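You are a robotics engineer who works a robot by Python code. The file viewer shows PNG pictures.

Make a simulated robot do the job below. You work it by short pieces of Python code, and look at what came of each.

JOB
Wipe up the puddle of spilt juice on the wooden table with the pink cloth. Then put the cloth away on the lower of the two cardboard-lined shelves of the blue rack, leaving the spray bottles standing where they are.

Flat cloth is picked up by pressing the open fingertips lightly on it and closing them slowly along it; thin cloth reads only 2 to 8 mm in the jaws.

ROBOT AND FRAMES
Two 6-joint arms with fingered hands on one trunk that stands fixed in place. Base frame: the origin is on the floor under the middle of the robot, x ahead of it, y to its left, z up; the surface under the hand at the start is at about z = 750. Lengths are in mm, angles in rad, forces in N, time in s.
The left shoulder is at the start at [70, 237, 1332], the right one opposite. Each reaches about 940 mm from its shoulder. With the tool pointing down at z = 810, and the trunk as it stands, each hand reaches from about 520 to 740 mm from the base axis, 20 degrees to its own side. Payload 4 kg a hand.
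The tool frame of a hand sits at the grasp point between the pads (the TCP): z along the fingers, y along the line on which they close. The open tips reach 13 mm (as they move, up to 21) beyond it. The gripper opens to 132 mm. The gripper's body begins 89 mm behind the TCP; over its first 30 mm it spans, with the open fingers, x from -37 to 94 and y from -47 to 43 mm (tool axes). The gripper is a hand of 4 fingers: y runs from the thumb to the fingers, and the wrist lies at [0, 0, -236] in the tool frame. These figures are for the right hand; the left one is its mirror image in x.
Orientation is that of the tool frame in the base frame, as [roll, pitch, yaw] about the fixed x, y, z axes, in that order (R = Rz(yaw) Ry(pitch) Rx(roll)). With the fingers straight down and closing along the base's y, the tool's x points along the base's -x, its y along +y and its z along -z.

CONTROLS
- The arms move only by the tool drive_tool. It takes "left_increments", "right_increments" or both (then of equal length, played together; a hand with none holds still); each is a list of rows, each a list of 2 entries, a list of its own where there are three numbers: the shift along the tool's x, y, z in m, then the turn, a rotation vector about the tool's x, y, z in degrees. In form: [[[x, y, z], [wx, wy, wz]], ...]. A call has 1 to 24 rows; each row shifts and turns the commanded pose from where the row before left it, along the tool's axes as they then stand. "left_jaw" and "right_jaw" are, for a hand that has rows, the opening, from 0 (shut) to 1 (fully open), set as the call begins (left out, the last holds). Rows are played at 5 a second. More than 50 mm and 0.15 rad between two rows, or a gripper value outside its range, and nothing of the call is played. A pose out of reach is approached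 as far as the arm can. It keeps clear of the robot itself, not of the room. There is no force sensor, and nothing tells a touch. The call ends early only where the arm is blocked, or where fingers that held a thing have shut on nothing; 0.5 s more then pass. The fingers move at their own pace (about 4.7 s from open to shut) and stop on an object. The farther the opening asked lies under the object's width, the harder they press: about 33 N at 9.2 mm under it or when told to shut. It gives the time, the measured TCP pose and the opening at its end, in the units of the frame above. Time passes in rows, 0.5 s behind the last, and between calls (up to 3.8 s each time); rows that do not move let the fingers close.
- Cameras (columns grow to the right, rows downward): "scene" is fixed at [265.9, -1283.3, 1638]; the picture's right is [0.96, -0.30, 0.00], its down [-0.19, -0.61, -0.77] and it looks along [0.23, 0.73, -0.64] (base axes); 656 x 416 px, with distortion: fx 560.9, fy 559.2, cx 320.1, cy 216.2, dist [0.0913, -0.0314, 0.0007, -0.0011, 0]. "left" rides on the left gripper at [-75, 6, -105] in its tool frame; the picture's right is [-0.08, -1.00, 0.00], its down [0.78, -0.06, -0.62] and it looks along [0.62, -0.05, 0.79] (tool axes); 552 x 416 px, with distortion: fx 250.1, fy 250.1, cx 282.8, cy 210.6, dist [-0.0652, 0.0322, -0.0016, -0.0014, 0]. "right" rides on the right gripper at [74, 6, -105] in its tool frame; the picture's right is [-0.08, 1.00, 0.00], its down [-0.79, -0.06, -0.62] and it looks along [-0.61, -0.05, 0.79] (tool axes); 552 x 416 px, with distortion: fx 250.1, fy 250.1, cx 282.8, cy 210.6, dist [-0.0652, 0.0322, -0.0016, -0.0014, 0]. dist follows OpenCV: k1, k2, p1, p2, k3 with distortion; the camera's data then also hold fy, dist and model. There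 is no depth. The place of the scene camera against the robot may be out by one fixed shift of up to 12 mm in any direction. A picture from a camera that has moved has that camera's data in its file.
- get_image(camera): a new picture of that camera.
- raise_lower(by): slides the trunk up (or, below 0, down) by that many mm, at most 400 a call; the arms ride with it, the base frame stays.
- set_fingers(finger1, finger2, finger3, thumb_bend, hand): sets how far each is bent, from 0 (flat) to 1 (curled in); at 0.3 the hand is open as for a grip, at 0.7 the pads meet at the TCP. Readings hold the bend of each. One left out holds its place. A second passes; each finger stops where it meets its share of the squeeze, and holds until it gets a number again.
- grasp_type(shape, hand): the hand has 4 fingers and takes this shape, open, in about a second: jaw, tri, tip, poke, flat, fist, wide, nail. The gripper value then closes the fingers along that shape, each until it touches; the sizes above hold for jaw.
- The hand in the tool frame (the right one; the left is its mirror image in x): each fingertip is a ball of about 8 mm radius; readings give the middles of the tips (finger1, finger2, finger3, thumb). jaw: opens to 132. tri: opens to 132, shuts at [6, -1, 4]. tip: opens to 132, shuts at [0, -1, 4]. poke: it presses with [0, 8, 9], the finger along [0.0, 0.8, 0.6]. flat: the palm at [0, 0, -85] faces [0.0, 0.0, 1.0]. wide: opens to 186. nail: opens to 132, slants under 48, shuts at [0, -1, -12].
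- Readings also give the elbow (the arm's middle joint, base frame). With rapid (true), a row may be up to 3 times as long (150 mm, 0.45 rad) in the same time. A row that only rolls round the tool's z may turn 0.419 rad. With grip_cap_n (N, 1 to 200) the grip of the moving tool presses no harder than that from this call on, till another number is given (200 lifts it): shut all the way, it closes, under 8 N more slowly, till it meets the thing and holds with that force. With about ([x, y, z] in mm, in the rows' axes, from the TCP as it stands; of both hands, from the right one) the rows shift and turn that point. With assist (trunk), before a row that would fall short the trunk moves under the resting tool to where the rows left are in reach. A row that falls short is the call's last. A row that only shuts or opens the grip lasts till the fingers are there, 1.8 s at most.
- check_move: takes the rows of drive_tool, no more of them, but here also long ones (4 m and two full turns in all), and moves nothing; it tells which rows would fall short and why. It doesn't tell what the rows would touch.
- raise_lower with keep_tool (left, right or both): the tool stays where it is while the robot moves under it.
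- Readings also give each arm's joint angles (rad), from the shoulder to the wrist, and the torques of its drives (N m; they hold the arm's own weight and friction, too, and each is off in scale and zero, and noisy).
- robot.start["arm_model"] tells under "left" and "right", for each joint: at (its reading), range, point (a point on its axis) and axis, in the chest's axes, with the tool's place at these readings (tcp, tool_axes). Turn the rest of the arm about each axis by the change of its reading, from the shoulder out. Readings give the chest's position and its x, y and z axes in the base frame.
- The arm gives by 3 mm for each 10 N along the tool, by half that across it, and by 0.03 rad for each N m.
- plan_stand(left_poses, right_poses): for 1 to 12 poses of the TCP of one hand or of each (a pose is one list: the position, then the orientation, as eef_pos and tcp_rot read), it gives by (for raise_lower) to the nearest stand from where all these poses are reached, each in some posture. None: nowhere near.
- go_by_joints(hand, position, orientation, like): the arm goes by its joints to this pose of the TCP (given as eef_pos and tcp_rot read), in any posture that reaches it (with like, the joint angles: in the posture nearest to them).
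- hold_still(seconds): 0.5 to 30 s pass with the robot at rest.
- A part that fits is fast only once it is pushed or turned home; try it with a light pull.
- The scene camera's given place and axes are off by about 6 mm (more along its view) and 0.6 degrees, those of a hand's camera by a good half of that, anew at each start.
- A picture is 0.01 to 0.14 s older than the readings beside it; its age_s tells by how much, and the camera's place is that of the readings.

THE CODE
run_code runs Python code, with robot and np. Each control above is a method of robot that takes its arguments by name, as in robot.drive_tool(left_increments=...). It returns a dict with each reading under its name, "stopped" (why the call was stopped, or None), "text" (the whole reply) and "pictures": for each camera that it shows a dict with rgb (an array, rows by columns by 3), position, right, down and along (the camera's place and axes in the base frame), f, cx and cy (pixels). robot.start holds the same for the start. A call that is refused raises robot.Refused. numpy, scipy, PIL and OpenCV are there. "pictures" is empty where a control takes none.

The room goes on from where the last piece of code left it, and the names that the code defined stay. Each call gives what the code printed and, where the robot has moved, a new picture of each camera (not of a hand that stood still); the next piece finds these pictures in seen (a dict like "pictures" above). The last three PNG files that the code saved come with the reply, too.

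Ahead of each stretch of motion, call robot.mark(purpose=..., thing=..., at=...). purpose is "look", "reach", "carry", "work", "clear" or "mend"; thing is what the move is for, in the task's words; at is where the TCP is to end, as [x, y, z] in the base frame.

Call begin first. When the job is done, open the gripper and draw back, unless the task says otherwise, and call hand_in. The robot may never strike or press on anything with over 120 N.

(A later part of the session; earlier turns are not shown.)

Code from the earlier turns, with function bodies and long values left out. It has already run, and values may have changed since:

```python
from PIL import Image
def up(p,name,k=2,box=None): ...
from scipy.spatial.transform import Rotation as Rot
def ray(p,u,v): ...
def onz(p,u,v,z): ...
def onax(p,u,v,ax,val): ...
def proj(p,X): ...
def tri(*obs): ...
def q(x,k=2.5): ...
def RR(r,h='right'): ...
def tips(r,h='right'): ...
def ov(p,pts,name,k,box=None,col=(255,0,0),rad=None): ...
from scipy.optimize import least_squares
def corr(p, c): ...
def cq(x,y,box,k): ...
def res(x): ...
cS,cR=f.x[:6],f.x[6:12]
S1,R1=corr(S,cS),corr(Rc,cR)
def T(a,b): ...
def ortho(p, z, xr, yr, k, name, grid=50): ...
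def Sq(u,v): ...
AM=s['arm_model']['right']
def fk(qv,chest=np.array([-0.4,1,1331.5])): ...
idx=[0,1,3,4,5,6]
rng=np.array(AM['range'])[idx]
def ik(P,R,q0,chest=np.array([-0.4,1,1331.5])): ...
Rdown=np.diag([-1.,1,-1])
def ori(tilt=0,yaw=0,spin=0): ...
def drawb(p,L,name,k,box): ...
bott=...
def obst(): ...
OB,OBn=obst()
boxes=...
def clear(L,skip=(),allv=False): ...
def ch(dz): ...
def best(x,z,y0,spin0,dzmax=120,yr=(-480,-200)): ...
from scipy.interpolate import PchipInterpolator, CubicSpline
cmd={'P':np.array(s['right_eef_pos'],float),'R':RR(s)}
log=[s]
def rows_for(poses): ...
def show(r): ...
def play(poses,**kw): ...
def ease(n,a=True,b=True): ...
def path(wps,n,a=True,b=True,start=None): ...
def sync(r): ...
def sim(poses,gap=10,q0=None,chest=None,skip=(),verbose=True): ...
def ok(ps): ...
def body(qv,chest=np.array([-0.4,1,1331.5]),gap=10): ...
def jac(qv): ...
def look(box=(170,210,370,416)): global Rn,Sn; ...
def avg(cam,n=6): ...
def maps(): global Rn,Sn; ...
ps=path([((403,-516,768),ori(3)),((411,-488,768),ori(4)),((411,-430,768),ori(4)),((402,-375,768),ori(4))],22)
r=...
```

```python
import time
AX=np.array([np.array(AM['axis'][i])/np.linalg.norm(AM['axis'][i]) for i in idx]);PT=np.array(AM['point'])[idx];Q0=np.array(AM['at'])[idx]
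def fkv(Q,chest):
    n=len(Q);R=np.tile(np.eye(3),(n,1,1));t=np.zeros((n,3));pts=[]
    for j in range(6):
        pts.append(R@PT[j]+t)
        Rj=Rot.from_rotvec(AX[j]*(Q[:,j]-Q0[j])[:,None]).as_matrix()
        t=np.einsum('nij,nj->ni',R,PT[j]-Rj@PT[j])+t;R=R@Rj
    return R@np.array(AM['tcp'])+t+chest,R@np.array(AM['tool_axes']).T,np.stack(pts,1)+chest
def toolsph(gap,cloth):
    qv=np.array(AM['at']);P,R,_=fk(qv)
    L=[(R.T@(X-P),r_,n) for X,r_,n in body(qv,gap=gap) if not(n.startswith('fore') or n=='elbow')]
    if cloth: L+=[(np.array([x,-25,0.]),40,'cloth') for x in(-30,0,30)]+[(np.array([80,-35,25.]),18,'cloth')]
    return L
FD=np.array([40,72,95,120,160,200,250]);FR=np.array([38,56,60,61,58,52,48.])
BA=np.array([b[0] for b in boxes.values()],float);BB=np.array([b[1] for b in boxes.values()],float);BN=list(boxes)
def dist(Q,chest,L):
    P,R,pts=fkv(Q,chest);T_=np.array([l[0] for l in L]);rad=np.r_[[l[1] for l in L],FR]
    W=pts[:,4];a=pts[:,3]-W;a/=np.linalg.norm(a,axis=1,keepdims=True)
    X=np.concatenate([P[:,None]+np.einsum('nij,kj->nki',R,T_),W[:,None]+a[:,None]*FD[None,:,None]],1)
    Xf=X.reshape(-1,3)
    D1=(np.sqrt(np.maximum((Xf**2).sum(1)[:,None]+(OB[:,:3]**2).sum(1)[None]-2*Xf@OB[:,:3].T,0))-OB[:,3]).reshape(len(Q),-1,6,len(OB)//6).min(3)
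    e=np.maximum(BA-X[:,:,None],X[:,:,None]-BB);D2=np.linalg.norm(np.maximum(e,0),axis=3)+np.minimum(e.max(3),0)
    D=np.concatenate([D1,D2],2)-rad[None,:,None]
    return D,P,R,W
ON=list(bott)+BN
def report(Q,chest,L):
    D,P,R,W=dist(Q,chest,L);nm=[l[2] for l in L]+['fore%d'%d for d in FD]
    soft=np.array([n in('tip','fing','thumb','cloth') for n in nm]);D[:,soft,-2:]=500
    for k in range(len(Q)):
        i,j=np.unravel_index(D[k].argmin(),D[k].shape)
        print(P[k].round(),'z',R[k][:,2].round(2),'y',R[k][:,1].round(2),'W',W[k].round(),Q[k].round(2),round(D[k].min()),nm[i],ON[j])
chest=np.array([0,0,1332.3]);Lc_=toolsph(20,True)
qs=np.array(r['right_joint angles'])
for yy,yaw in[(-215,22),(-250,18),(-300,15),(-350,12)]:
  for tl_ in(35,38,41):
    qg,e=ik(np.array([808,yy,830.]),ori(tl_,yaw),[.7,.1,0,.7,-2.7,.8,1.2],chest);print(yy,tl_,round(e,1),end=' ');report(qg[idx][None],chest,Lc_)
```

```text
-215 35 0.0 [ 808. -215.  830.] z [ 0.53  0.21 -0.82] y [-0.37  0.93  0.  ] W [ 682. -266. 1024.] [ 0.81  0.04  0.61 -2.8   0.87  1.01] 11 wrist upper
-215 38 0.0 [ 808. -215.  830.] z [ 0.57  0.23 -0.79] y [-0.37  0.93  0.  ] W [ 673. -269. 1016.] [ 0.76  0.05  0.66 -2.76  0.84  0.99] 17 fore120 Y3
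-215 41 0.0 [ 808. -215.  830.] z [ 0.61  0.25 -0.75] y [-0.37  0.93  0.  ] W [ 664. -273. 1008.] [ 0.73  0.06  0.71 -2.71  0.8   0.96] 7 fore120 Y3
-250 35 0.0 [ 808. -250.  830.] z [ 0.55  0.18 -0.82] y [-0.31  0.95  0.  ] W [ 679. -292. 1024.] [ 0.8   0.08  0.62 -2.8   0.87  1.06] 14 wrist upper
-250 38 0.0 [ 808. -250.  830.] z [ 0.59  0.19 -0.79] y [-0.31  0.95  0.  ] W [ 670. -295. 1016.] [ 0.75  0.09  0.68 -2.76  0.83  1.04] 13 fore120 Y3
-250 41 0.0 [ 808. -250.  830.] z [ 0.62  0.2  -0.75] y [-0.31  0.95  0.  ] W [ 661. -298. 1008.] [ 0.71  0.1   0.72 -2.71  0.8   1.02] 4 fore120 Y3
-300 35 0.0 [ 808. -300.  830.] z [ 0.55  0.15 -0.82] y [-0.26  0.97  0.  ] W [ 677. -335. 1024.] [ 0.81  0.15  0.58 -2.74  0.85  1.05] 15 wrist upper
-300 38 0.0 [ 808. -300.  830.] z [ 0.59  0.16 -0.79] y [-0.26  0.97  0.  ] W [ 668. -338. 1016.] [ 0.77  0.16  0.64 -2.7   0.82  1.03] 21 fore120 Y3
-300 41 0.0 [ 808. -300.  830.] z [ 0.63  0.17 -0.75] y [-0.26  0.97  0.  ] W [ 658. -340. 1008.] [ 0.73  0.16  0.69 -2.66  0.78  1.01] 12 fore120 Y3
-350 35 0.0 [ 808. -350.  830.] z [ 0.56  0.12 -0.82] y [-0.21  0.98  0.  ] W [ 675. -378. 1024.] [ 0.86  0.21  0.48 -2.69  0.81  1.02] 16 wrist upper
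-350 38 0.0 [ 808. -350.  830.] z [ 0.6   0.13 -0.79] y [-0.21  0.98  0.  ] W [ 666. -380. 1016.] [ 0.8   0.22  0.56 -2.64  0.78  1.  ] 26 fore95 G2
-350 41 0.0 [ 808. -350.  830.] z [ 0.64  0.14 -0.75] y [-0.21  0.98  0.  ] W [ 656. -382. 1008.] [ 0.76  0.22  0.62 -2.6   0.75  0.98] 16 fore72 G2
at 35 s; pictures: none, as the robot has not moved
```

```python
from scipy.sparse import lil_matrix
BA[0]=[725,-600,1072];boxes['upper']=((725,-600,1072),(930,-75,1110))
lo=rng[:,0]+.07;hi=rng[:,1]-.1;lo[4]=.3;lo[2]=.45;hi[1]=1.2;lo[1]=0.0;hi[4]=1.8
def optim(q0,Qi,goal,chest,L,yr=(-480,-205),marg=55,wc=1.0,nfev=60):
    N=len(Qi);nm=[l[2] for l in L]+['f']*len(FD);soft=np.array([n in('tip','fing','thumb','cloth') for n in nm])
    def per(Q):
        D,P,R,W=dist(Q,chest,L)
        D[:4,soft,-2]=500;D[-4:,soft,-2:]=500
        c=np.sqrt((np.maximum(0,marg-D)**4).sum(1)+1e-9)/25*wc
        return c,P,R,W
    _,Ps,Rs,Ws=dist(q0[None],chest,L)
    def res(x):
        Q=x.reshape(N,6);c,P,R,W=per(Q)
        F=np.c_[np.r_[Ps,P],.7*np.r_[Ws,W],120*np.r_[Rs,R][:,:,1],60*np.r_[q0[None],Q]]
        d1=np.diff(F,axis=0);d2=np.r_[np.zeros((1,F.shape[1])),np.diff(d1,axis=0)]
        g=[8*(P[-1,0]-goal[0]),8*(P[-1,2]-goal[2]),8*max(0,P[-1,1]-yr[1]),8*max(0,yr[0]-P[-1,1]),200*R[-1,2,1]]
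        return np.r_[np.c_[c,.35*d1,1.2*d2].ravel(),g]
    m=(len(res(Qi.ravel()))-5)//N;Sp=lil_matrix((m*N+5,6*N))
    for k in range(N): Sp[k*m:(k+1)*m,max(0,k-2)*6:(k+1)*6]=1
    Sp[-5:,-6:]=1
    f=least_squares(res,np.clip(Qi,lo+1e-3,hi-1e-3).ravel(),bounds=(np.tile(lo,N),np.tile(hi,N)),jac_sparsity=Sp,max_nfev=nfev)
    return f.x.reshape(N,6),f.cost
def initQ(wps,N,chest,q0):
    qq=q0;Q=[]
    for P,R in path(wps,N,False,False):
        qq,e=ik(P,R,qq,chest);Q.append(qq[idx])
    return np.array(Q)
sols={}
WA=[((430,-370,950),ori(25,8)),((600,-360,1060),ori(55,12)),((740,-350,970),ori(60,12)),((808,-350,830),ori(38,12))]
WB=[((420,-280,860),ori(20,60)),((550,-150,940),ori(45,60)),((700,-170,930),ori(50,40)),((808,-215,830),ori(38,22))]
t0=time.time()
for n,W_ in(('A',WA),('B',WB)):
    Q,c=optim(qs[idx],initQ(W_,20,chest,qs),(808,0,832),chest,Lc_);sols[n]=Q
    print(n,c,time.time()-t0);report(Q,chest,Lc_)
```

```text
A 5399.277876565235 3.0954926013946533
[ 403. -372.  805.] z [ 0.11 -0.03 -0.99] y [-0.11  0.99 -0.05] W [ 377. -364. 1040.] [-0.2   0.52  1.96 -2.69  1.6   1.64] 47 cloth Y2
[ 406. -370.  840.] z [ 0.16 -0.06 -0.99] y [-0.22  0.97 -0.1 ] W [ 369. -355. 1073.] [-0.21  0.56  2.06 -2.69  1.64  1.59] 57 cloth Y2
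[ 411. -369.  874.] z [ 0.21 -0.09 -0.97] y [-0.32  0.94 -0.15] W [ 363. -347. 1105.] [-0.21  0.6   2.15 -2.69  1.68  1.53] 49 cloth Y2
[ 419. -369.  907.] z [ 0.26 -0.12 -0.96] y [-0.41  0.89 -0.22] W [ 358. -340. 1134.] [-0.19  0.64  2.23 -2.69  1.71  1.46] 46 cloth Y2
[ 430. -370.  938.] z [ 0.31 -0.15 -0.94] y [-0.49  0.82 -0.29] W [ 356. -335. 1160.] [-0.16  0.67  2.28 -2.69  1.73  1.39] 47 cloth Y2
[ 444. -371.  966.] z [ 0.37 -0.17 -0.91] y [-0.55  0.75 -0.36] W [ 357. -332. 1182.] [-0.12  0.69  2.32 -2.7   1.75  1.29] 45 cloth Y3
[ 462. -371.  990.] z [ 0.43 -0.17 -0.89] y [-0.62  0.66 -0.42] W [ 362. -330. 1200.] [-0.07  0.69  2.33 -2.71  1.75  1.17] 46 cloth Y3
[ 484. -368. 1009.] z [ 0.48 -0.17 -0.86] y [-0.67  0.57 -0.48] W [ 370. -329. 1213.] [-0.01  0.67  2.32 -2.72  1.74  1.03] 51 cloth Y3
[ 508. -364. 1023.] z [ 0.53 -0.15 -0.84] y [-0.7   0.47 -0.53] W [ 383. -329. 1220.] [ 0.04  0.63  2.29 -2.74  1.72  0.88] 50 cloth G2
[ 534. -358. 1031.] z [ 0.57 -0.12 -0.81] y [-0.73  0.38 -0.57] W [ 399. -330. 1223.] [ 0.1   0.58  2.25 -2.75  1.68  0.73] 46 cloth G2
[ 561. -350. 1031.] z [ 0.6  -0.08 -0.8 ] y [-0.75  0.3  -0.59] W [ 420. -331. 1220.] [ 0.15  0.53  2.18 -2.76  1.64  0.59] 47 cloth G2
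[ 589. -342. 1024.] z [ 0.61 -0.04 -0.79] y [-0.76  0.24 -0.6 ] W [ 444. -333. 1211.] [ 0.2   0.47  2.09 -2.76  1.59  0.47] 47 cloth G2
[ 618. -333. 1011.] z [ 0.62  0.01 -0.78] y [-0.77  0.21 -0.61] W [ 471. -336. 1196.] [ 0.24  0.41  1.99 -2.76  1.53  0.37] 45 tip G2
[ 648. -325.  993.] z [ 0.63  0.05 -0.78] y [-0.77  0.21 -0.6 ] W [ 500. -338. 1177.] [ 0.29  0.36  1.86 -2.76  1.45  0.3 ] 40 cloth upper
[ 681. -316.  973.] z [ 0.63  0.1  -0.77] y [-0.76  0.25 -0.6 ] W [ 531. -340. 1154.] [ 0.34  0.31  1.71 -2.74  1.36  0.27] 40 cloth upper
[ 714. -307.  950.] z [ 0.64  0.15 -0.75] y [-0.75  0.32 -0.58] W [ 562. -343. 1127.] [ 0.4   0.27  1.55 -2.71  1.25  0.27] 40 palm upper
[ 744. -297.  923.] z [ 0.64  0.21 -0.74] y [-0.74  0.43 -0.52] W [ 592. -345. 1098.] [ 0.47  0.24  1.36 -2.66  1.15  0.3 ] 37 palm upper
[ 769. -288.  895.] z [ 0.62  0.26 -0.74] y [-0.72  0.56 -0.4 ] W [ 623. -349. 1070.] [ 0.56  0.21  1.14 -2.59  1.07  0.37] 36 cam Pk
[ 790. -285.  865.] z [ 0.59  0.3  -0.75] y [-0.67  0.71 -0.24] W [ 651. -357. 1043.] [ 0.67  0.2   0.87 -2.52  0.99  0.46] 35 fore120 Y3
[ 808. -284.  832.] z [ 0.55  0.32 -0.77] y [-0.55  0.83 -0.05] W [ 677. -358. 1015.] [ 0.87  0.18  0.45 -2.45  0.84  0.52] 31 wrist upper
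B 6269.273566939736 5.995445728302002
[ 401. -346.  787.] z [ 0.07  0.07 -1.  ] y [0.03 1.   0.07] W [ 385. -362. 1022.] [-0.18  0.46  1.89 -2.63  1.61  1.75] 66 cloth Y2
[ 402. -318.  804.] z [ 0.07  0.14 -0.99] y [0.07 0.99 0.14] W [ 386. -350. 1037.] [-0.17  0.44  1.94 -2.57  1.65  1.82] 65 box Y3
[ 404. -291.  820.] z [ 0.07  0.2  -0.98] y [0.1  0.97 0.21] W [ 387. -338. 1051.] [-0.16  0.42  1.98 -2.53  1.68  1.88] 56 box Y3
[ 408. -264.  837.] z [ 0.08  0.27 -0.96] y [0.13 0.95 0.28] W [ 389. -327. 1064.] [-0.14  0.39  2.01 -2.49  1.71  1.94] 50 box Y3
[ 413. -239.  853.] z [ 0.09  0.33 -0.94] y [0.16 0.93 0.34] W [ 392. -316. 1075.] [-0.12  0.35  2.04 -2.46  1.74  1.99] 48 box Y3
[ 422. -216.  867.] z [ 0.11  0.38 -0.92] y [0.18 0.9  0.39] W [ 398. -306. 1084.] [-0.09  0.31  2.05 -2.44  1.75  2.03] 48 cloth Y3
[ 435. -196.  880.] z [ 0.13  0.42 -0.9 ] y [0.2  0.87 0.44] W [ 405. -296. 1092.] [-0.06  0.26  2.05 -2.44  1.76  2.06] 47 cloth Y3
[ 452. -179.  892.] z [ 0.16  0.46 -0.88] y [0.22 0.85 0.48] W [ 415. -286. 1099.] [-0.02  0.22  2.04 -2.44  1.76  2.09] 48 cloth Y3
[ 472. -165.  903.] z [ 0.19  0.48 -0.86] y [0.23 0.82 0.51] W [ 426. -278. 1106.] [ 0.02  0.18  2.02 -2.46  1.75  2.11] 52 cloth Y3
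[ 494. -154.  913.] z [ 0.23  0.49 -0.84] y [0.25 0.8  0.54] W [ 439. -270. 1112.] [ 0.06  0.14  2.   -2.48  1.73  2.12] 54 palm Y3
[ 518. -145.  922.] z [ 0.27  0.5  -0.82] y [0.26 0.79 0.56] W [ 454. -262. 1117.] [ 0.11  0.1   1.96 -2.52  1.71  2.13] 55 palm Y3
[ 543. -139.  929.] z [ 0.31  0.49 -0.81] y [0.26 0.78 0.57] W [ 470. -255. 1121.] [ 0.15  0.07  1.92 -2.55  1.68  2.12] 56 cloth Y3
[ 570. -136.  933.] z [ 0.35  0.48 -0.8 ] y [0.26 0.77 0.58] W [ 488. -249. 1123.] [ 0.2   0.04  1.86 -2.6   1.64  2.11] 53 cloth Y3
[ 599. -136.  934.] z [ 0.39  0.46 -0.8 ] y [0.26 0.78 0.57] W [ 507. -245. 1123.] [ 0.25  0.03  1.8  -2.64  1.59  2.09] 48 cloth Y3
[ 628. -140.  932.] z [ 0.42  0.43 -0.8 ] y [0.25 0.79 0.56] W [ 528. -242. 1121.] [ 0.3   0.01  1.72 -2.68  1.54  2.05] 46 cloth Y3
[ 660. -149.  925.] z [ 0.46  0.39 -0.8 ] y [0.22 0.82 0.52] W [ 552. -241. 1114.] [ 0.36  0.01  1.61 -2.73  1.47  1.99] 44 thumb Y3
[ 693. -162.  912.] z [ 0.48  0.35 -0.81] y [0.17 0.86 0.48] W [ 579. -244. 1102.] [ 0.43  0.02  1.48 -2.76  1.38  1.9 ] 39 thumb Y3
[ 728. -176.  891.] z [ 0.5   0.31 -0.81] y [0.09 0.91 0.4 ] W [ 610. -248. 1083.] [ 0.51  0.02  1.3  -2.79  1.27  1.76] 36 box upper
[ 768. -187.  866.] z [ 0.52  0.28 -0.81] y [-0.04  0.95  0.3 ] W [ 646. -253. 1057.] [ 0.62  0.03  1.04 -2.79  1.11  1.54] 34 fore120 Y3
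[ 808. -204.  832.] z [ 0.54  0.23 -0.81] y [-0.22  0.97  0.13] W [ 681. -259. 1024.] [ 0.8   0.03  0.62 -2.79  0.87  1.22] 21 wrist upper
at 35 s; pictures: none, as the robot has not moved
```

```python
def optim2(q0,Qi,goal,chest,L,yaw=16,marg=55,wc=1.0,wy=170,nfev=100,free0=4,yr=(-400,-280)):
    N=len(Qi);nm=[l[2] for l in L]+['f']*len(FD);soft=np.array([n in('tip','fing','thumb','cloth') for n in nm])
    _,Ps,Rs,Ws=dist(q0[None],chest,L)
    def res(x):
        Q=x.reshape(N,6);D,P,R,W=dist(Q,chest,L)
        D[:free0,soft,-2]=500;D[-4:,soft,-2:]=500
        c=np.sqrt((np.maximum(0,marg-D)**4).sum(1)+1e-9)/25*wc
        F=np.c_[np.r_[Ps,P],.7*np.r_[Ws,W],wy*np.r_[Rs,R][:,:,1],60*np.r_[q0[None],Q]]
        d1=np.diff(F,axis=0);d2=np.r_[np.zeros((1,F.shape[1])),np.diff(d1,axis=0)]
        g=[8*(P[-1,0]-goal[0]),8*(P[-1,2]-goal[2]),8*max(0,P[-1,1]-yr[1])+8*max(0,yr[0]-P[-1,1]),1000*(R[-1,0,1]+np.sin(np.radians(yaw))),300*R[-1,2,1]]
        return np.r_[np.c_[c,.35*d1,1.2*d2].ravel(),g]
    m=(len(res(Qi.ravel()))-5)//N;Sp=lil_matrix((m*N+5,6*N))
    for k in range(N): Sp[k*m:(k+1)*m,max(0,k-2)*6:(k+1)*6]=1
    Sp[-5:,-6:]=1
    f=least_squares(res,np.clip(Qi,lo+1e-3,hi-1e-3).ravel(),bounds=(np.tile(lo,N),np.tile(hi,N)),jac_sparsity=Sp,max_nfev=nfev)
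    return f.x.reshape(N,6),f.cost
QA,c=optim2(qs[idx],sols['A'],(805,0,835),chest,Lc_);print(c);report(QA,chest,Lc_)
print('fk err',[(fk(np.array(x['right_joint angles']),np.array(x['chest position']))[0]-x['right_eef_pos']).round(1) for x in log])
```

```text
6603.7398485552085
[ 403. -372.  806.] z [ 0.11 -0.04 -0.99] y [-0.11  0.99 -0.06] W [ 377. -362. 1040.] [-0.2   0.51  1.96 -2.7   1.61  1.64] 47 cloth Y2
[ 407. -370.  841.] z [ 0.16 -0.08 -0.98] y [-0.21  0.97 -0.11] W [ 370. -351. 1073.] [-0.21  0.54  2.07 -2.72  1.66  1.58] 57 cloth Y2
[ 412. -369.  875.] z [ 0.21 -0.11 -0.97] y [-0.31  0.94 -0.17] W [ 363. -342. 1105.] [-0.2   0.57  2.16 -2.73  1.7   1.52] 49 cloth Y2
[ 420. -369.  908.] z [ 0.26 -0.14 -0.96] y [-0.39  0.89 -0.24] W [ 359. -335. 1134.] [-0.18  0.6   2.23 -2.74  1.74  1.45] 46 cloth Y2
[ 431. -370.  940.] z [ 0.31 -0.17 -0.94] y [-0.47  0.83 -0.31] W [ 358. -330. 1161.] [-0.15  0.63  2.28 -2.74  1.77  1.37] 47 cloth Y2
[ 446. -371.  968.] z [ 0.37 -0.19 -0.91] y [-0.54  0.75 -0.37] W [ 360. -326. 1183.] [-0.1   0.64  2.32 -2.75  1.79  1.27] 45 cloth Y3
[ 465. -370.  991.] z [ 0.42 -0.19 -0.89] y [-0.6   0.67 -0.43] W [ 365. -325. 1201.] [-0.05  0.64  2.33 -2.76  1.79  1.15] 46 cloth Y3
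[ 487. -367. 1011.] z [ 0.48 -0.18 -0.86] y [-0.65  0.58 -0.48] W [ 374. -324. 1214.] [ 0.01  0.62  2.32 -2.77  1.78  1.02] 51 cloth Y3
[ 511. -362. 1024.] z [ 0.52 -0.16 -0.84] y [-0.69  0.49 -0.53] W [ 387. -324. 1222.] [ 0.07  0.59  2.29 -2.78  1.75  0.87] 51 cloth G2
[ 537. -355. 1032.] z [ 0.56 -0.13 -0.82] y [-0.72  0.4  -0.56] W [ 404. -325. 1225.] [ 0.12  0.54  2.24 -2.79  1.71  0.73] 46 cloth G2
[ 564. -347. 1032.] z [ 0.59 -0.09 -0.8 ] y [-0.74  0.33 -0.58] W [ 424. -327. 1221.] [ 0.17  0.49  2.17 -2.79  1.67  0.6 ] 45 cloth G2
[ 592. -338. 1024.] z [ 0.61 -0.04 -0.79] y [-0.76  0.28 -0.59] W [ 449. -329. 1212.] [ 0.21  0.43  2.08 -2.79  1.61  0.49] 47 cloth G2
[ 621. -329. 1010.] z [ 0.61  0.   -0.79] y [-0.76  0.25 -0.59] W [ 476. -331. 1196.] [ 0.26  0.38  1.97 -2.79  1.54  0.4 ] 45 tip G2
[ 651. -322.  991.] z [ 0.62  0.04 -0.78] y [-0.77  0.26 -0.59] W [ 505. -332. 1176.] [ 0.3   0.33  1.85 -2.79  1.46  0.35] 38 cloth upper
[ 684. -315.  970.] z [ 0.63  0.08 -0.77] y [-0.75  0.31 -0.58] W [ 536. -334. 1153.] [ 0.36  0.29  1.7  -2.78  1.37  0.34] 41 thumb upper
[ 718. -308.  946.] z [ 0.64  0.12 -0.76] y [-0.73  0.4  -0.55] W [ 566. -336. 1125.] [ 0.41  0.25  1.53 -2.77  1.25  0.36] 37 palm upper
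[ 748. -303.  918.] z [ 0.64  0.15 -0.75] y [-0.69  0.53 -0.49] W [ 596. -337. 1095.] [ 0.48  0.22  1.35 -2.75  1.14  0.45] 33 box upper
[ 773. -302.  891.] z [ 0.63  0.16 -0.76] y [-0.61  0.7  -0.36] W [ 624. -341. 1070.] [ 0.56  0.2   1.14 -2.72  1.05  0.6 ] 35 box upper
[ 791. -312.  864.] z [ 0.61  0.17 -0.77] y [-0.48  0.86 -0.19] W [ 648. -353. 1047.] [ 0.65  0.2   0.92 -2.68  0.96  0.79] 35 fore120 Y3
[ 805. -324.  835.] z [ 0.57  0.16 -0.8 ] y [-0.28  0.96 -0.  ] W [ 669. -363. 1025.] [ 0.79  0.19  0.62 -2.66  0.86  0.98] 29 wrist upper
fk err [array([-1.9, -0.1, -0.3]), array([-2.1,  0.8, -0.5]), array([-2.6, -0.6,  1.4]), array([0.3, 1.3, 1.4]), array([-0.5,  0.5, -0.9]), array([-0.3,  0. , -0.3]), array([-0.3, -2.4,  1. ]), array([-1.7,  0.2,  0.8]), array([ 0.2,  1. , -0.1]), array([-0.5, -2.9, -0.3])]
at 35 s; pictures: none, as the robot has not moved
```

```python
def mkspline(Q,chest):
    P,R,_=fkv(Q,chest);P=np.r_[cmd['P'][None],P];R=np.r_[cmd['R'][None],R]
    V=np.c_[P,Rot.from_matrix(R@Rdown.T).as_rotvec()*250]
    return CubicSpline(np.arange(len(V)),V,bc_type='natural')
def seg(sp,u0,u1,n,ramp=.25):
    u=np.linspace(u0,u1,400);V=sp(u);d=np.r_[0,np.cumsum(np.linalg.norm(np.diff(V,axis=0),axis=1))]
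    t=(np.arange(n)+.5)/n;v=np.minimum(1,np.minimum(t,1-t)/ramp);sfrac=np.cumsum(v)/v.sum()
    return [(x[:3],Rot.from_rotvec(x[3:]/250).as_matrix()@Rdown) for x in sp(np.interp(sfrac*d[-1],d,u))]
spA=mkspline(QA,chest)
full=seg(spA,0,20,24,ramp=.01);print(robot.check_move(right_increments=rows_for(full))['text'])
ps=seg(spA,0,7,13)
print(np.array([[np.linalg.norm(a)*1000,np.radians(np.linalg.norm(b))] for a,b in rows_for(ps)]).max(0))
if ok(ps):
    robot.mark(purpose='carry',thing='pink cloth to the lower shelf of the blue rack',at=[805,-324,835])
    r=play(ps);maps();up(Sn,'c.png',4,(150,40,450,340))
```

```text
every row is in reach
right fingertips at the last pose, as now bent (base frame): [[789.0, -341.0, 823.0], [806.0, -328.0, 834.0], [825.0, -331.0, 850.0], [813.0, -349.0, 834.0]]
[24.925  0.093]
every row is in reach
right fingertips at the last pose, as now bent (base frame): [[455.0, -394.0, 994.0], [467.0, -373.0, 992.0], [487.0, -361.0, 1002.0], [481.0, -388.0, 1002.0]]
t 38.3 stopped None pos [464.6, -369.6, 991.6] err [-0.3  0.3  0.1] roterr [-0.002  0.001 -0.002] gap 12.5
 tips [[22.9, -11.4, -1.0], [-0.1, -3.0, 3.7], [-22.9, -13.0, -0.9], [-0.2, -25.1, 1.6]] bend [0.79, 0.75, 0.79, 0.58]
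 q [-0.047, 0.63, 0.0, 2.332, -2.772, 1.798, 1.143] tq [8.55, 8.34, -0.6, 4.37, -0.36, -0.56, 0.02] chest [0.0, -2.8, 1332.2]
at 39 s; pictures: scene, right, a.png, b.png, c.png
```

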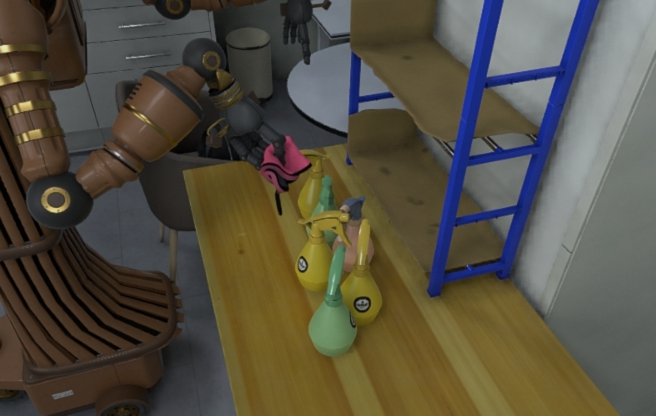

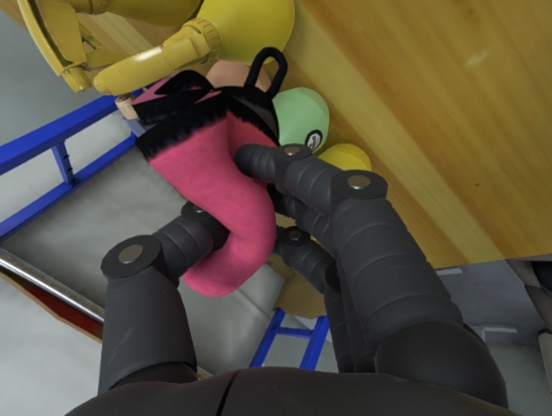

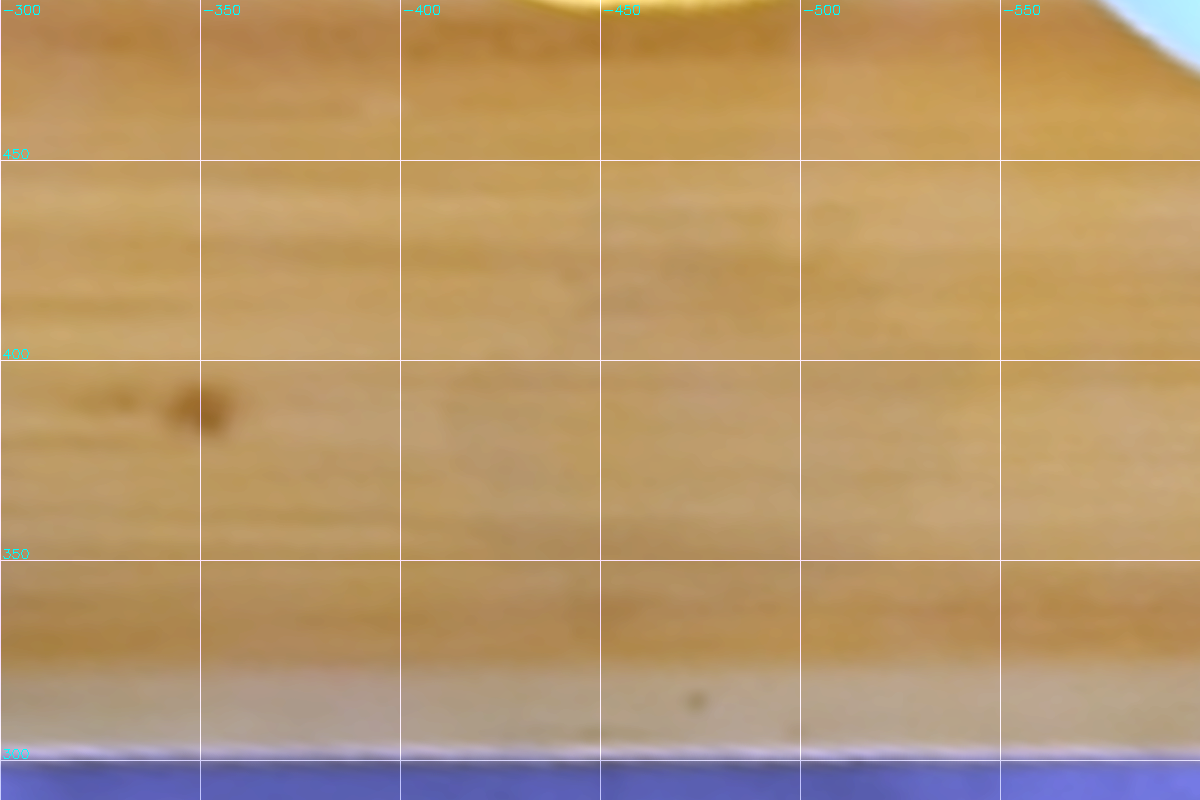

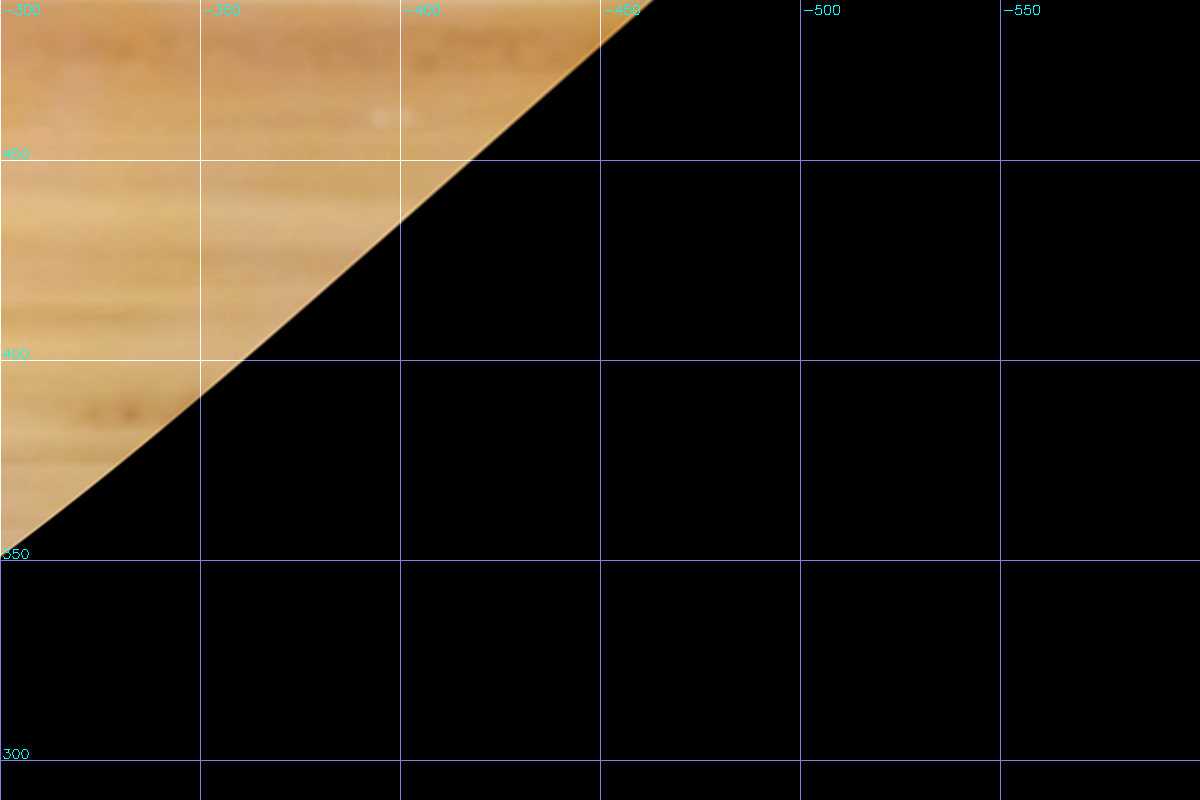

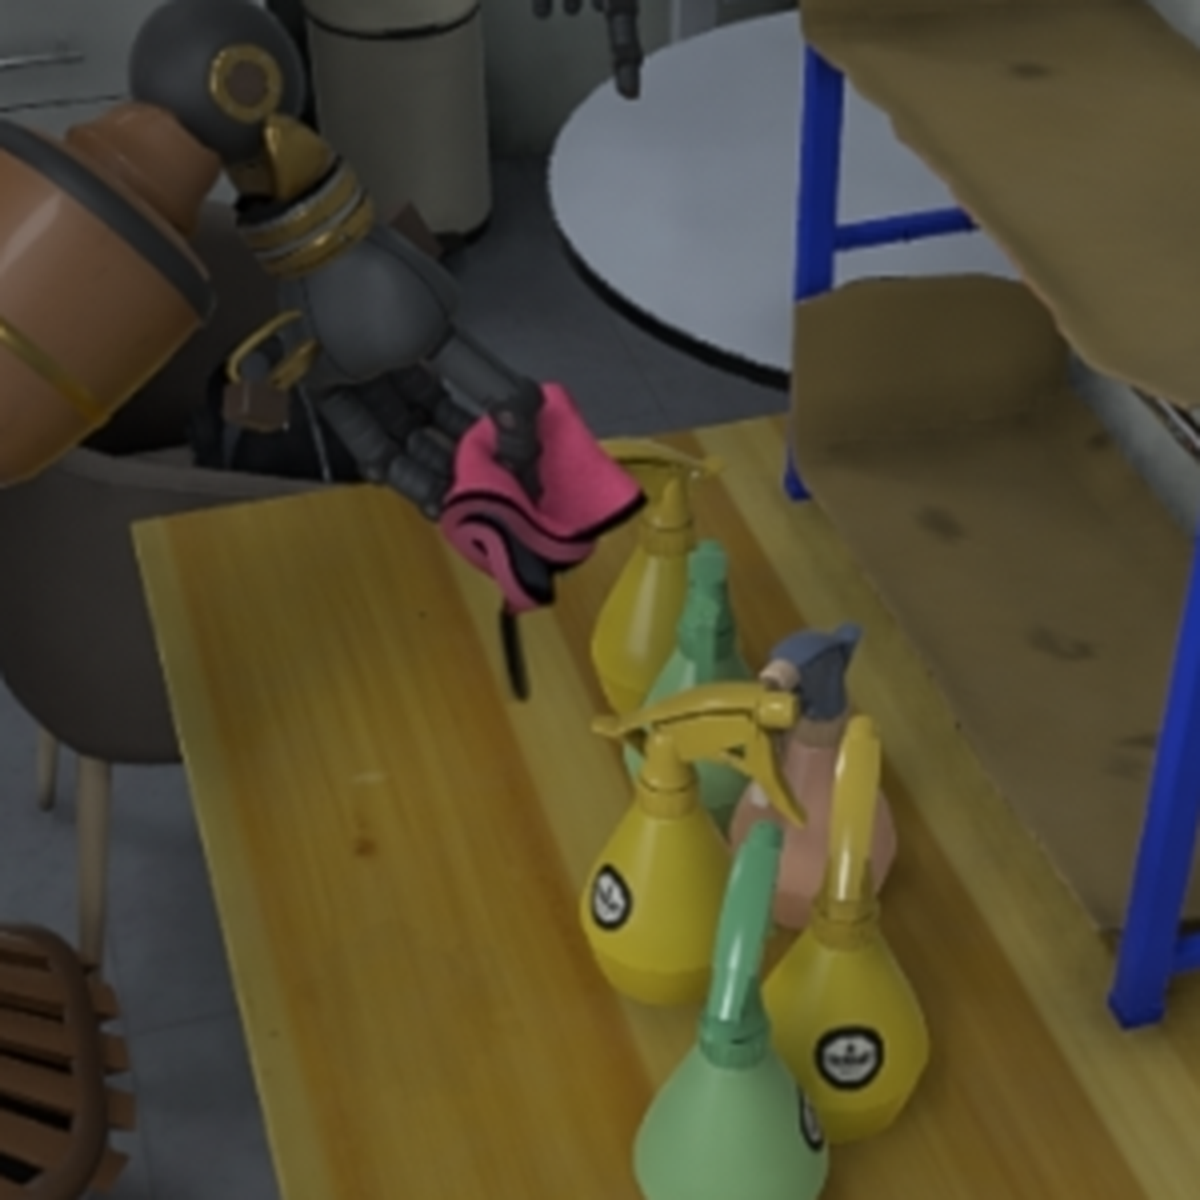

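```python
S7,R7,r7=Sn,Rn,r
def totool(X,r): return (RR(r).T@(np.array(X)-r['right_eef_pos'])).round()
X,e=tri((S7,*cq(521,695,(150,40),4)),(R7,272,49));print('loop tip',X,e,totool(X,r))
X,e=tri((S7,*cq(512,612,(150,40),4)),(R7,256,88));print('loop root',X,e,totool(X,r))
Image.fromarray(np.clip(np.array(Image.fromarray(R7['rgb']).resize((1380,1040),Image.LANCZOS))*1.4,0,255).astype('u1')).save('a.png')
up(R7,'b.png',7,(0,220,140,360))
Pm,Rm=np.array(r['right_eef_pos']),RR(r)
drawb(S7,[(Pm+Rm@v,ra,n) for v,ra,n in Lc_]+[(o[:3],o[3],'') for o in OB],'c.png',4,(150,40,450,340))
```

```text
loop tip [ 463.5 -427.8  904.4] [1.8, 1.8] [57. -1. 88.]
loop root [ 463.4 -415.   947.2] [2.9, 2.9] [ 41. -11.  48.]
at 39 s; pictures: a.png, b.png, c.png
```

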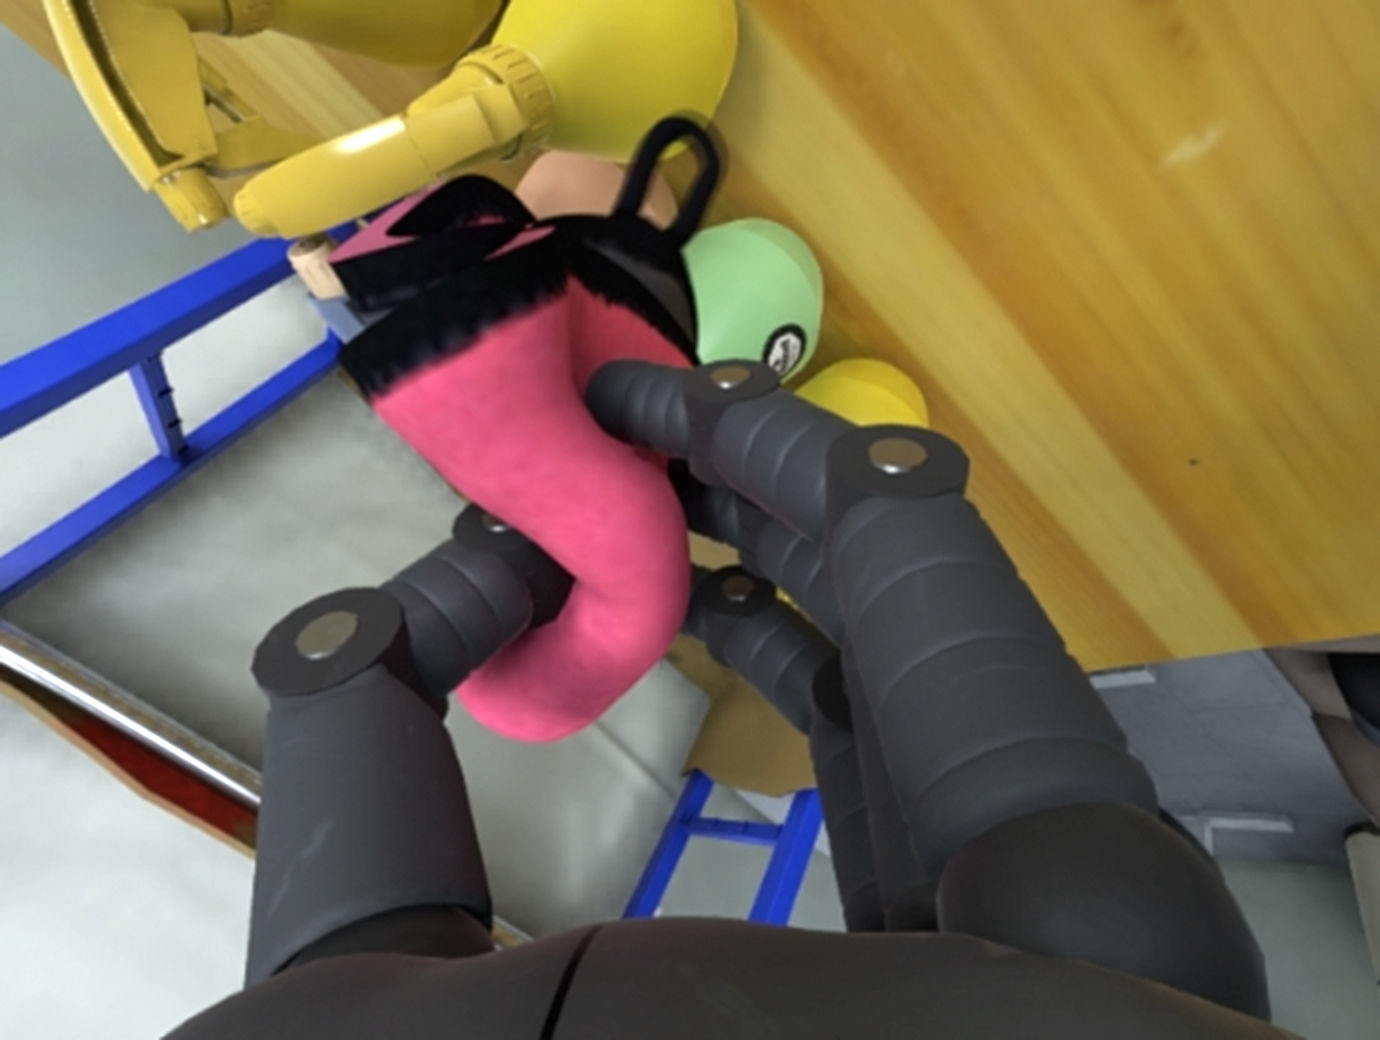

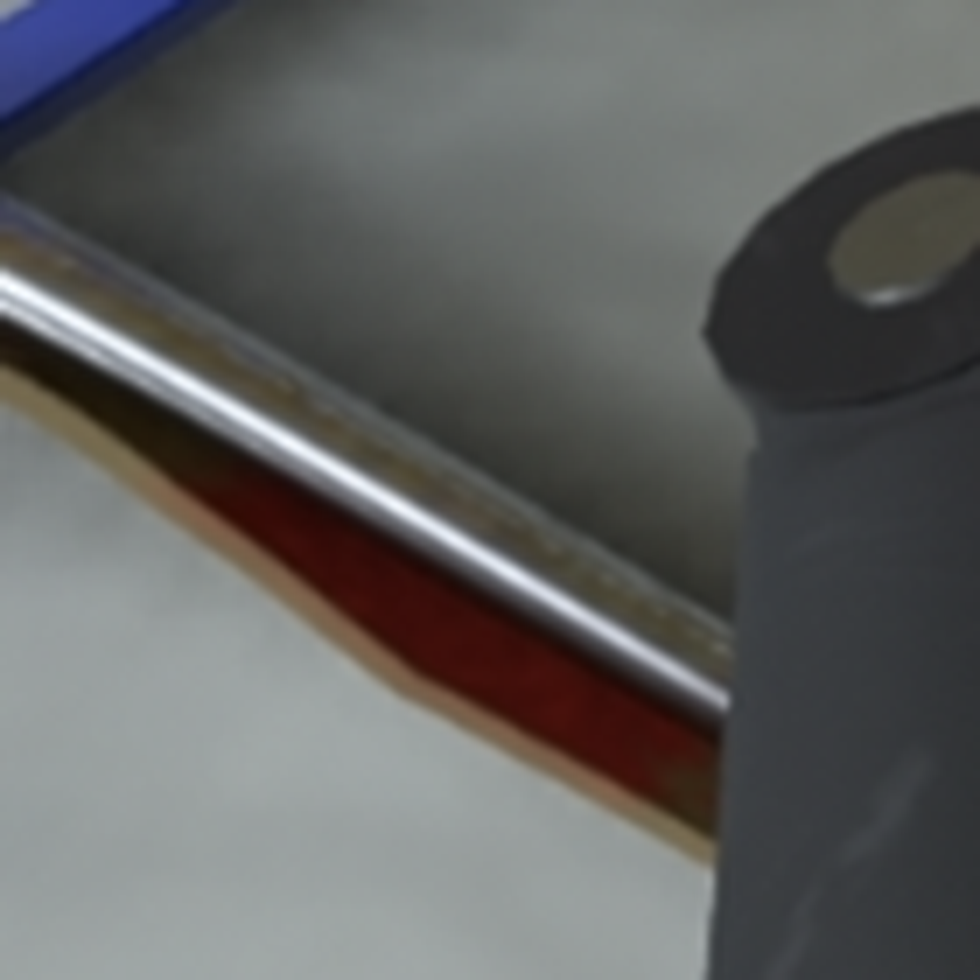

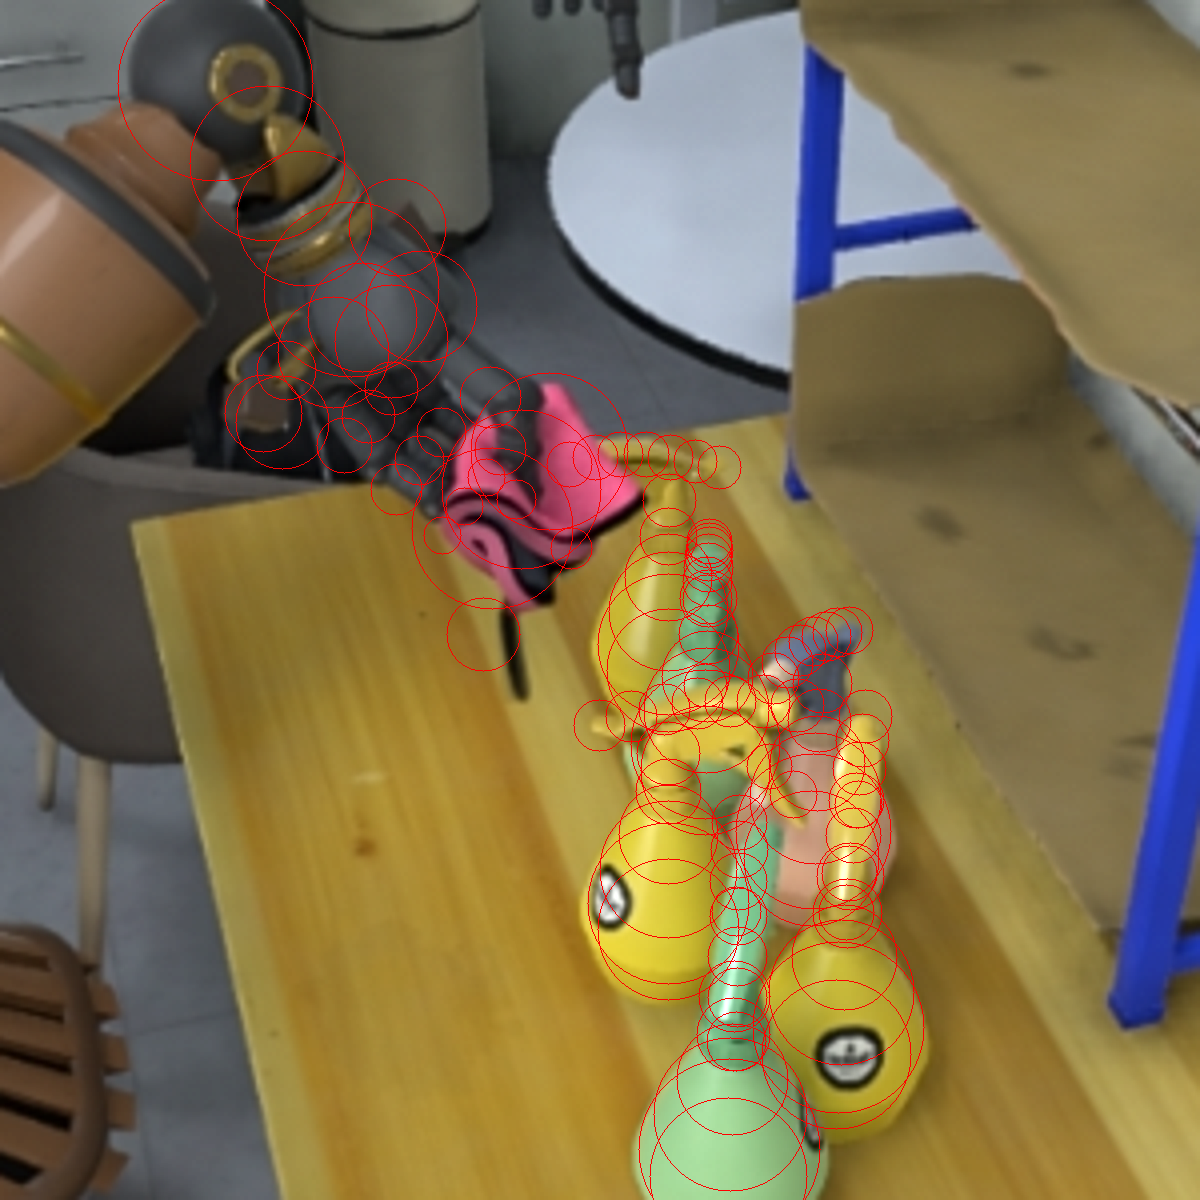

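```python
print(R7['position'])
for u,v in [(0,380),(410,682),(715,855)]: print('card',onax(R7,*cq(u,v,(0,220),7),0,725))
for u,v in [(0,190),(730,630)]: print('rod under',onax(R7,*cq(u,v,(0,220),7),0,755))
Lc2=toolsph(20,False)+[(np.array([x,-25,0.]),40,'cloth') for x in(-30,0,30)]+[(np.array(v,float),ra,'cloth') for v,ra in [((41,-15,42),20),((50,-5,68),10),((57,-1,86),8),((-35,-45,35),18),((0,-15,35),22),((-35,-10,35),20)]]
qs=np.array(r['right_joint angles']);chest=np.array([0,-1,1332.3])
Qi=CubicSpline(np.arange(14),QA[6:])(np.linspace(0,13,17)[1:])
QB,c=optim2(qs[idx],Qi,(805,0,836),chest,Lc2,free0=0,wc=1.3,nfev=200);print(c);report(QB,chest,Lc2)
```

```text
[ 364.198 -395.845 1069.898]
card [ 725.    -496.906 1093.397]
card [ 725.    -429.894 1101.726]
card [ 725.    -379.532 1102.294]
rod under [ 755.    -527.107 1075.071]
rod under [ 755.    -400.902 1076.726]
7509.866762854775
[ 476. -353. 1025.] z [ 0.49 -0.15 -0.86] y [-0.64  0.61 -0.47] W [ 359. -317. 1227.] [ 0.    0.64  2.38 -2.73  1.8   1.09] 42 cloth Y3
[ 488. -338. 1052.] z [ 0.55 -0.1  -0.83] y [-0.67  0.53 -0.51] W [ 358. -313. 1248.] [ 0.06  0.64  2.41 -2.69  1.79  1.01] 46 cloth G2
[ 504. -325. 1070.] z [ 0.59 -0.06 -0.8 ] y [-0.7   0.45 -0.55] W [ 363. -311. 1260.] [ 0.1   0.62  2.4  -2.66  1.77  0.91] 44 cloth G2
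[ 523. -315. 1079.] z [ 0.63 -0.01 -0.78] y [-0.72  0.37 -0.59] W [ 374. -312. 1263.] [ 0.14  0.59  2.37 -2.65  1.73  0.79] 45 cloth G2
[ 544. -310. 1077.] z [ 0.65  0.02 -0.76] y [-0.73  0.3  -0.61] W [ 392. -315. 1257.] [ 0.17  0.54  2.31 -2.65  1.69  0.66] 46 cloth G2
[ 567. -308. 1064.] z [ 0.65  0.05 -0.76] y [-0.75  0.24 -0.62] W [ 414. -319. 1244.] [ 0.19  0.49  2.23 -2.67  1.64  0.54] 46 cloth G2
[ 591. -310. 1045.] z [ 0.64  0.06 -0.76] y [-0.76  0.2  -0.62] W [ 439. -324. 1225.] [ 0.22  0.44  2.13 -2.7   1.59  0.43] 48 cloth G2
[ 616. -312. 1020.] z [ 0.63  0.07 -0.77] y [-0.77  0.18 -0.61] W [ 467. -328. 1203.] [ 0.25  0.39  2.01 -2.73  1.54  0.34] 48 cloth upper
[ 645. -314.  996.] z [ 0.63  0.07 -0.78] y [-0.77  0.19 -0.61] W [ 497. -332. 1179.] [ 0.29  0.34  1.88 -2.76  1.46  0.29] 40 cloth upper
[ 679. -314.  973.] z [ 0.64  0.09 -0.76] y [-0.76  0.23 -0.61] W [ 529. -335. 1154.] [ 0.34  0.29  1.73 -2.77  1.36  0.27] 40 cloth upper
[ 714. -310.  951.] z [ 0.66  0.12 -0.74] y [-0.73  0.31 -0.6 ] W [ 558. -337. 1127.] [ 0.39  0.26  1.57 -2.76  1.24  0.28] 41 palm upper
[ 743. -302.  927.] z [ 0.67  0.14 -0.73] y [-0.71  0.42 -0.57] W [ 584. -336. 1100.] [ 0.45  0.22  1.41 -2.74  1.13  0.33] 36 palm upper
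[ 764. -295.  905.] z [ 0.66  0.17 -0.73] y [-0.68  0.57 -0.47] W [ 609. -336. 1078.] [ 0.51  0.2   1.25 -2.72  1.06  0.44] 34 box upper
[ 781. -299.  885.] z [ 0.63  0.19 -0.75] y [-0.6   0.73 -0.32] W [ 631. -344. 1062.] [ 0.59  0.2   1.08 -2.67  1.01  0.6 ] 38 fore120 Y3
[ 793. -311.  864.] z [ 0.61  0.19 -0.77] y [-0.47  0.87 -0.16] W [ 649. -357. 1045.] [ 0.66  0.2   0.9  -2.65  0.95  0.78] 36 fore120 Y3
[ 805. -326.  836.] z [ 0.58  0.17 -0.8 ] y [-0.28  0.96  0.  ] W [ 668. -366. 1025.] [ 0.78  0.2   0.63 -2.65  0.86  0.97] 29 wrist upper
at 39 s; pictures: none, as the robot has not moved
```

```python
spB=mkspline(QB,chest)
print(robot.check_move(right_increments=rows_for(seg(spB,0,16,24,ramp=.01)))['text'])
ps=seg(spB,0,12,22,ramp=.2)
print(np.array([[np.linalg.norm(a)*1000,np.radians(np.linalg.norm(b))] for a,b in rows_for(ps)]).max(0))
if ok(ps):
    robot.mark(purpose='carry',thing='pink cloth to the lower shelf of the blue rack',at=[805,-326,836])
    r=play(ps);look((250,40,550,340))
```

```text
every row is in reach
right fingertips at the last pose, as now bent (base frame): [[789.0, -343.0, 824.0], [806.0, -328.0, 834.0], [824.0, -334.0, 851.0], [812.0, -350.0, 835.0]]
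[27.056  0.082]
every row is in reach
right fingertips at the last pose, as now bent (base frame): [[745.0, -327.0, 927.0], [746.0, -302.0, 927.0], [756.0, -287.0, 945.0], [761.0, -312.0, 941.0]]
t 44.1 stopped None pos [741.0, -300.8, 927.0] err [-1.6  1.2 -0.3] roterr [-0.001 -0.004  0.003] gap 12.1
 tips [[22.9, -11.4, -1.0], [-0.1, -3.0, 3.7], [-22.4, -11.5, -0.9], [0.1, -25.0, 1.4]] bend [0.79, 0.74, 0.79, 0.58]
 q [0.44, 0.227, 0.0, 1.421, -2.742, 1.126, 0.328] tq [18.67, 4.3, -0.47, 7.5, 0.09, -0.83, 0.09] chest [0.2, -2.5, 1332.2]
at 44 s; pictures: scene, right, a.png, b.png
```

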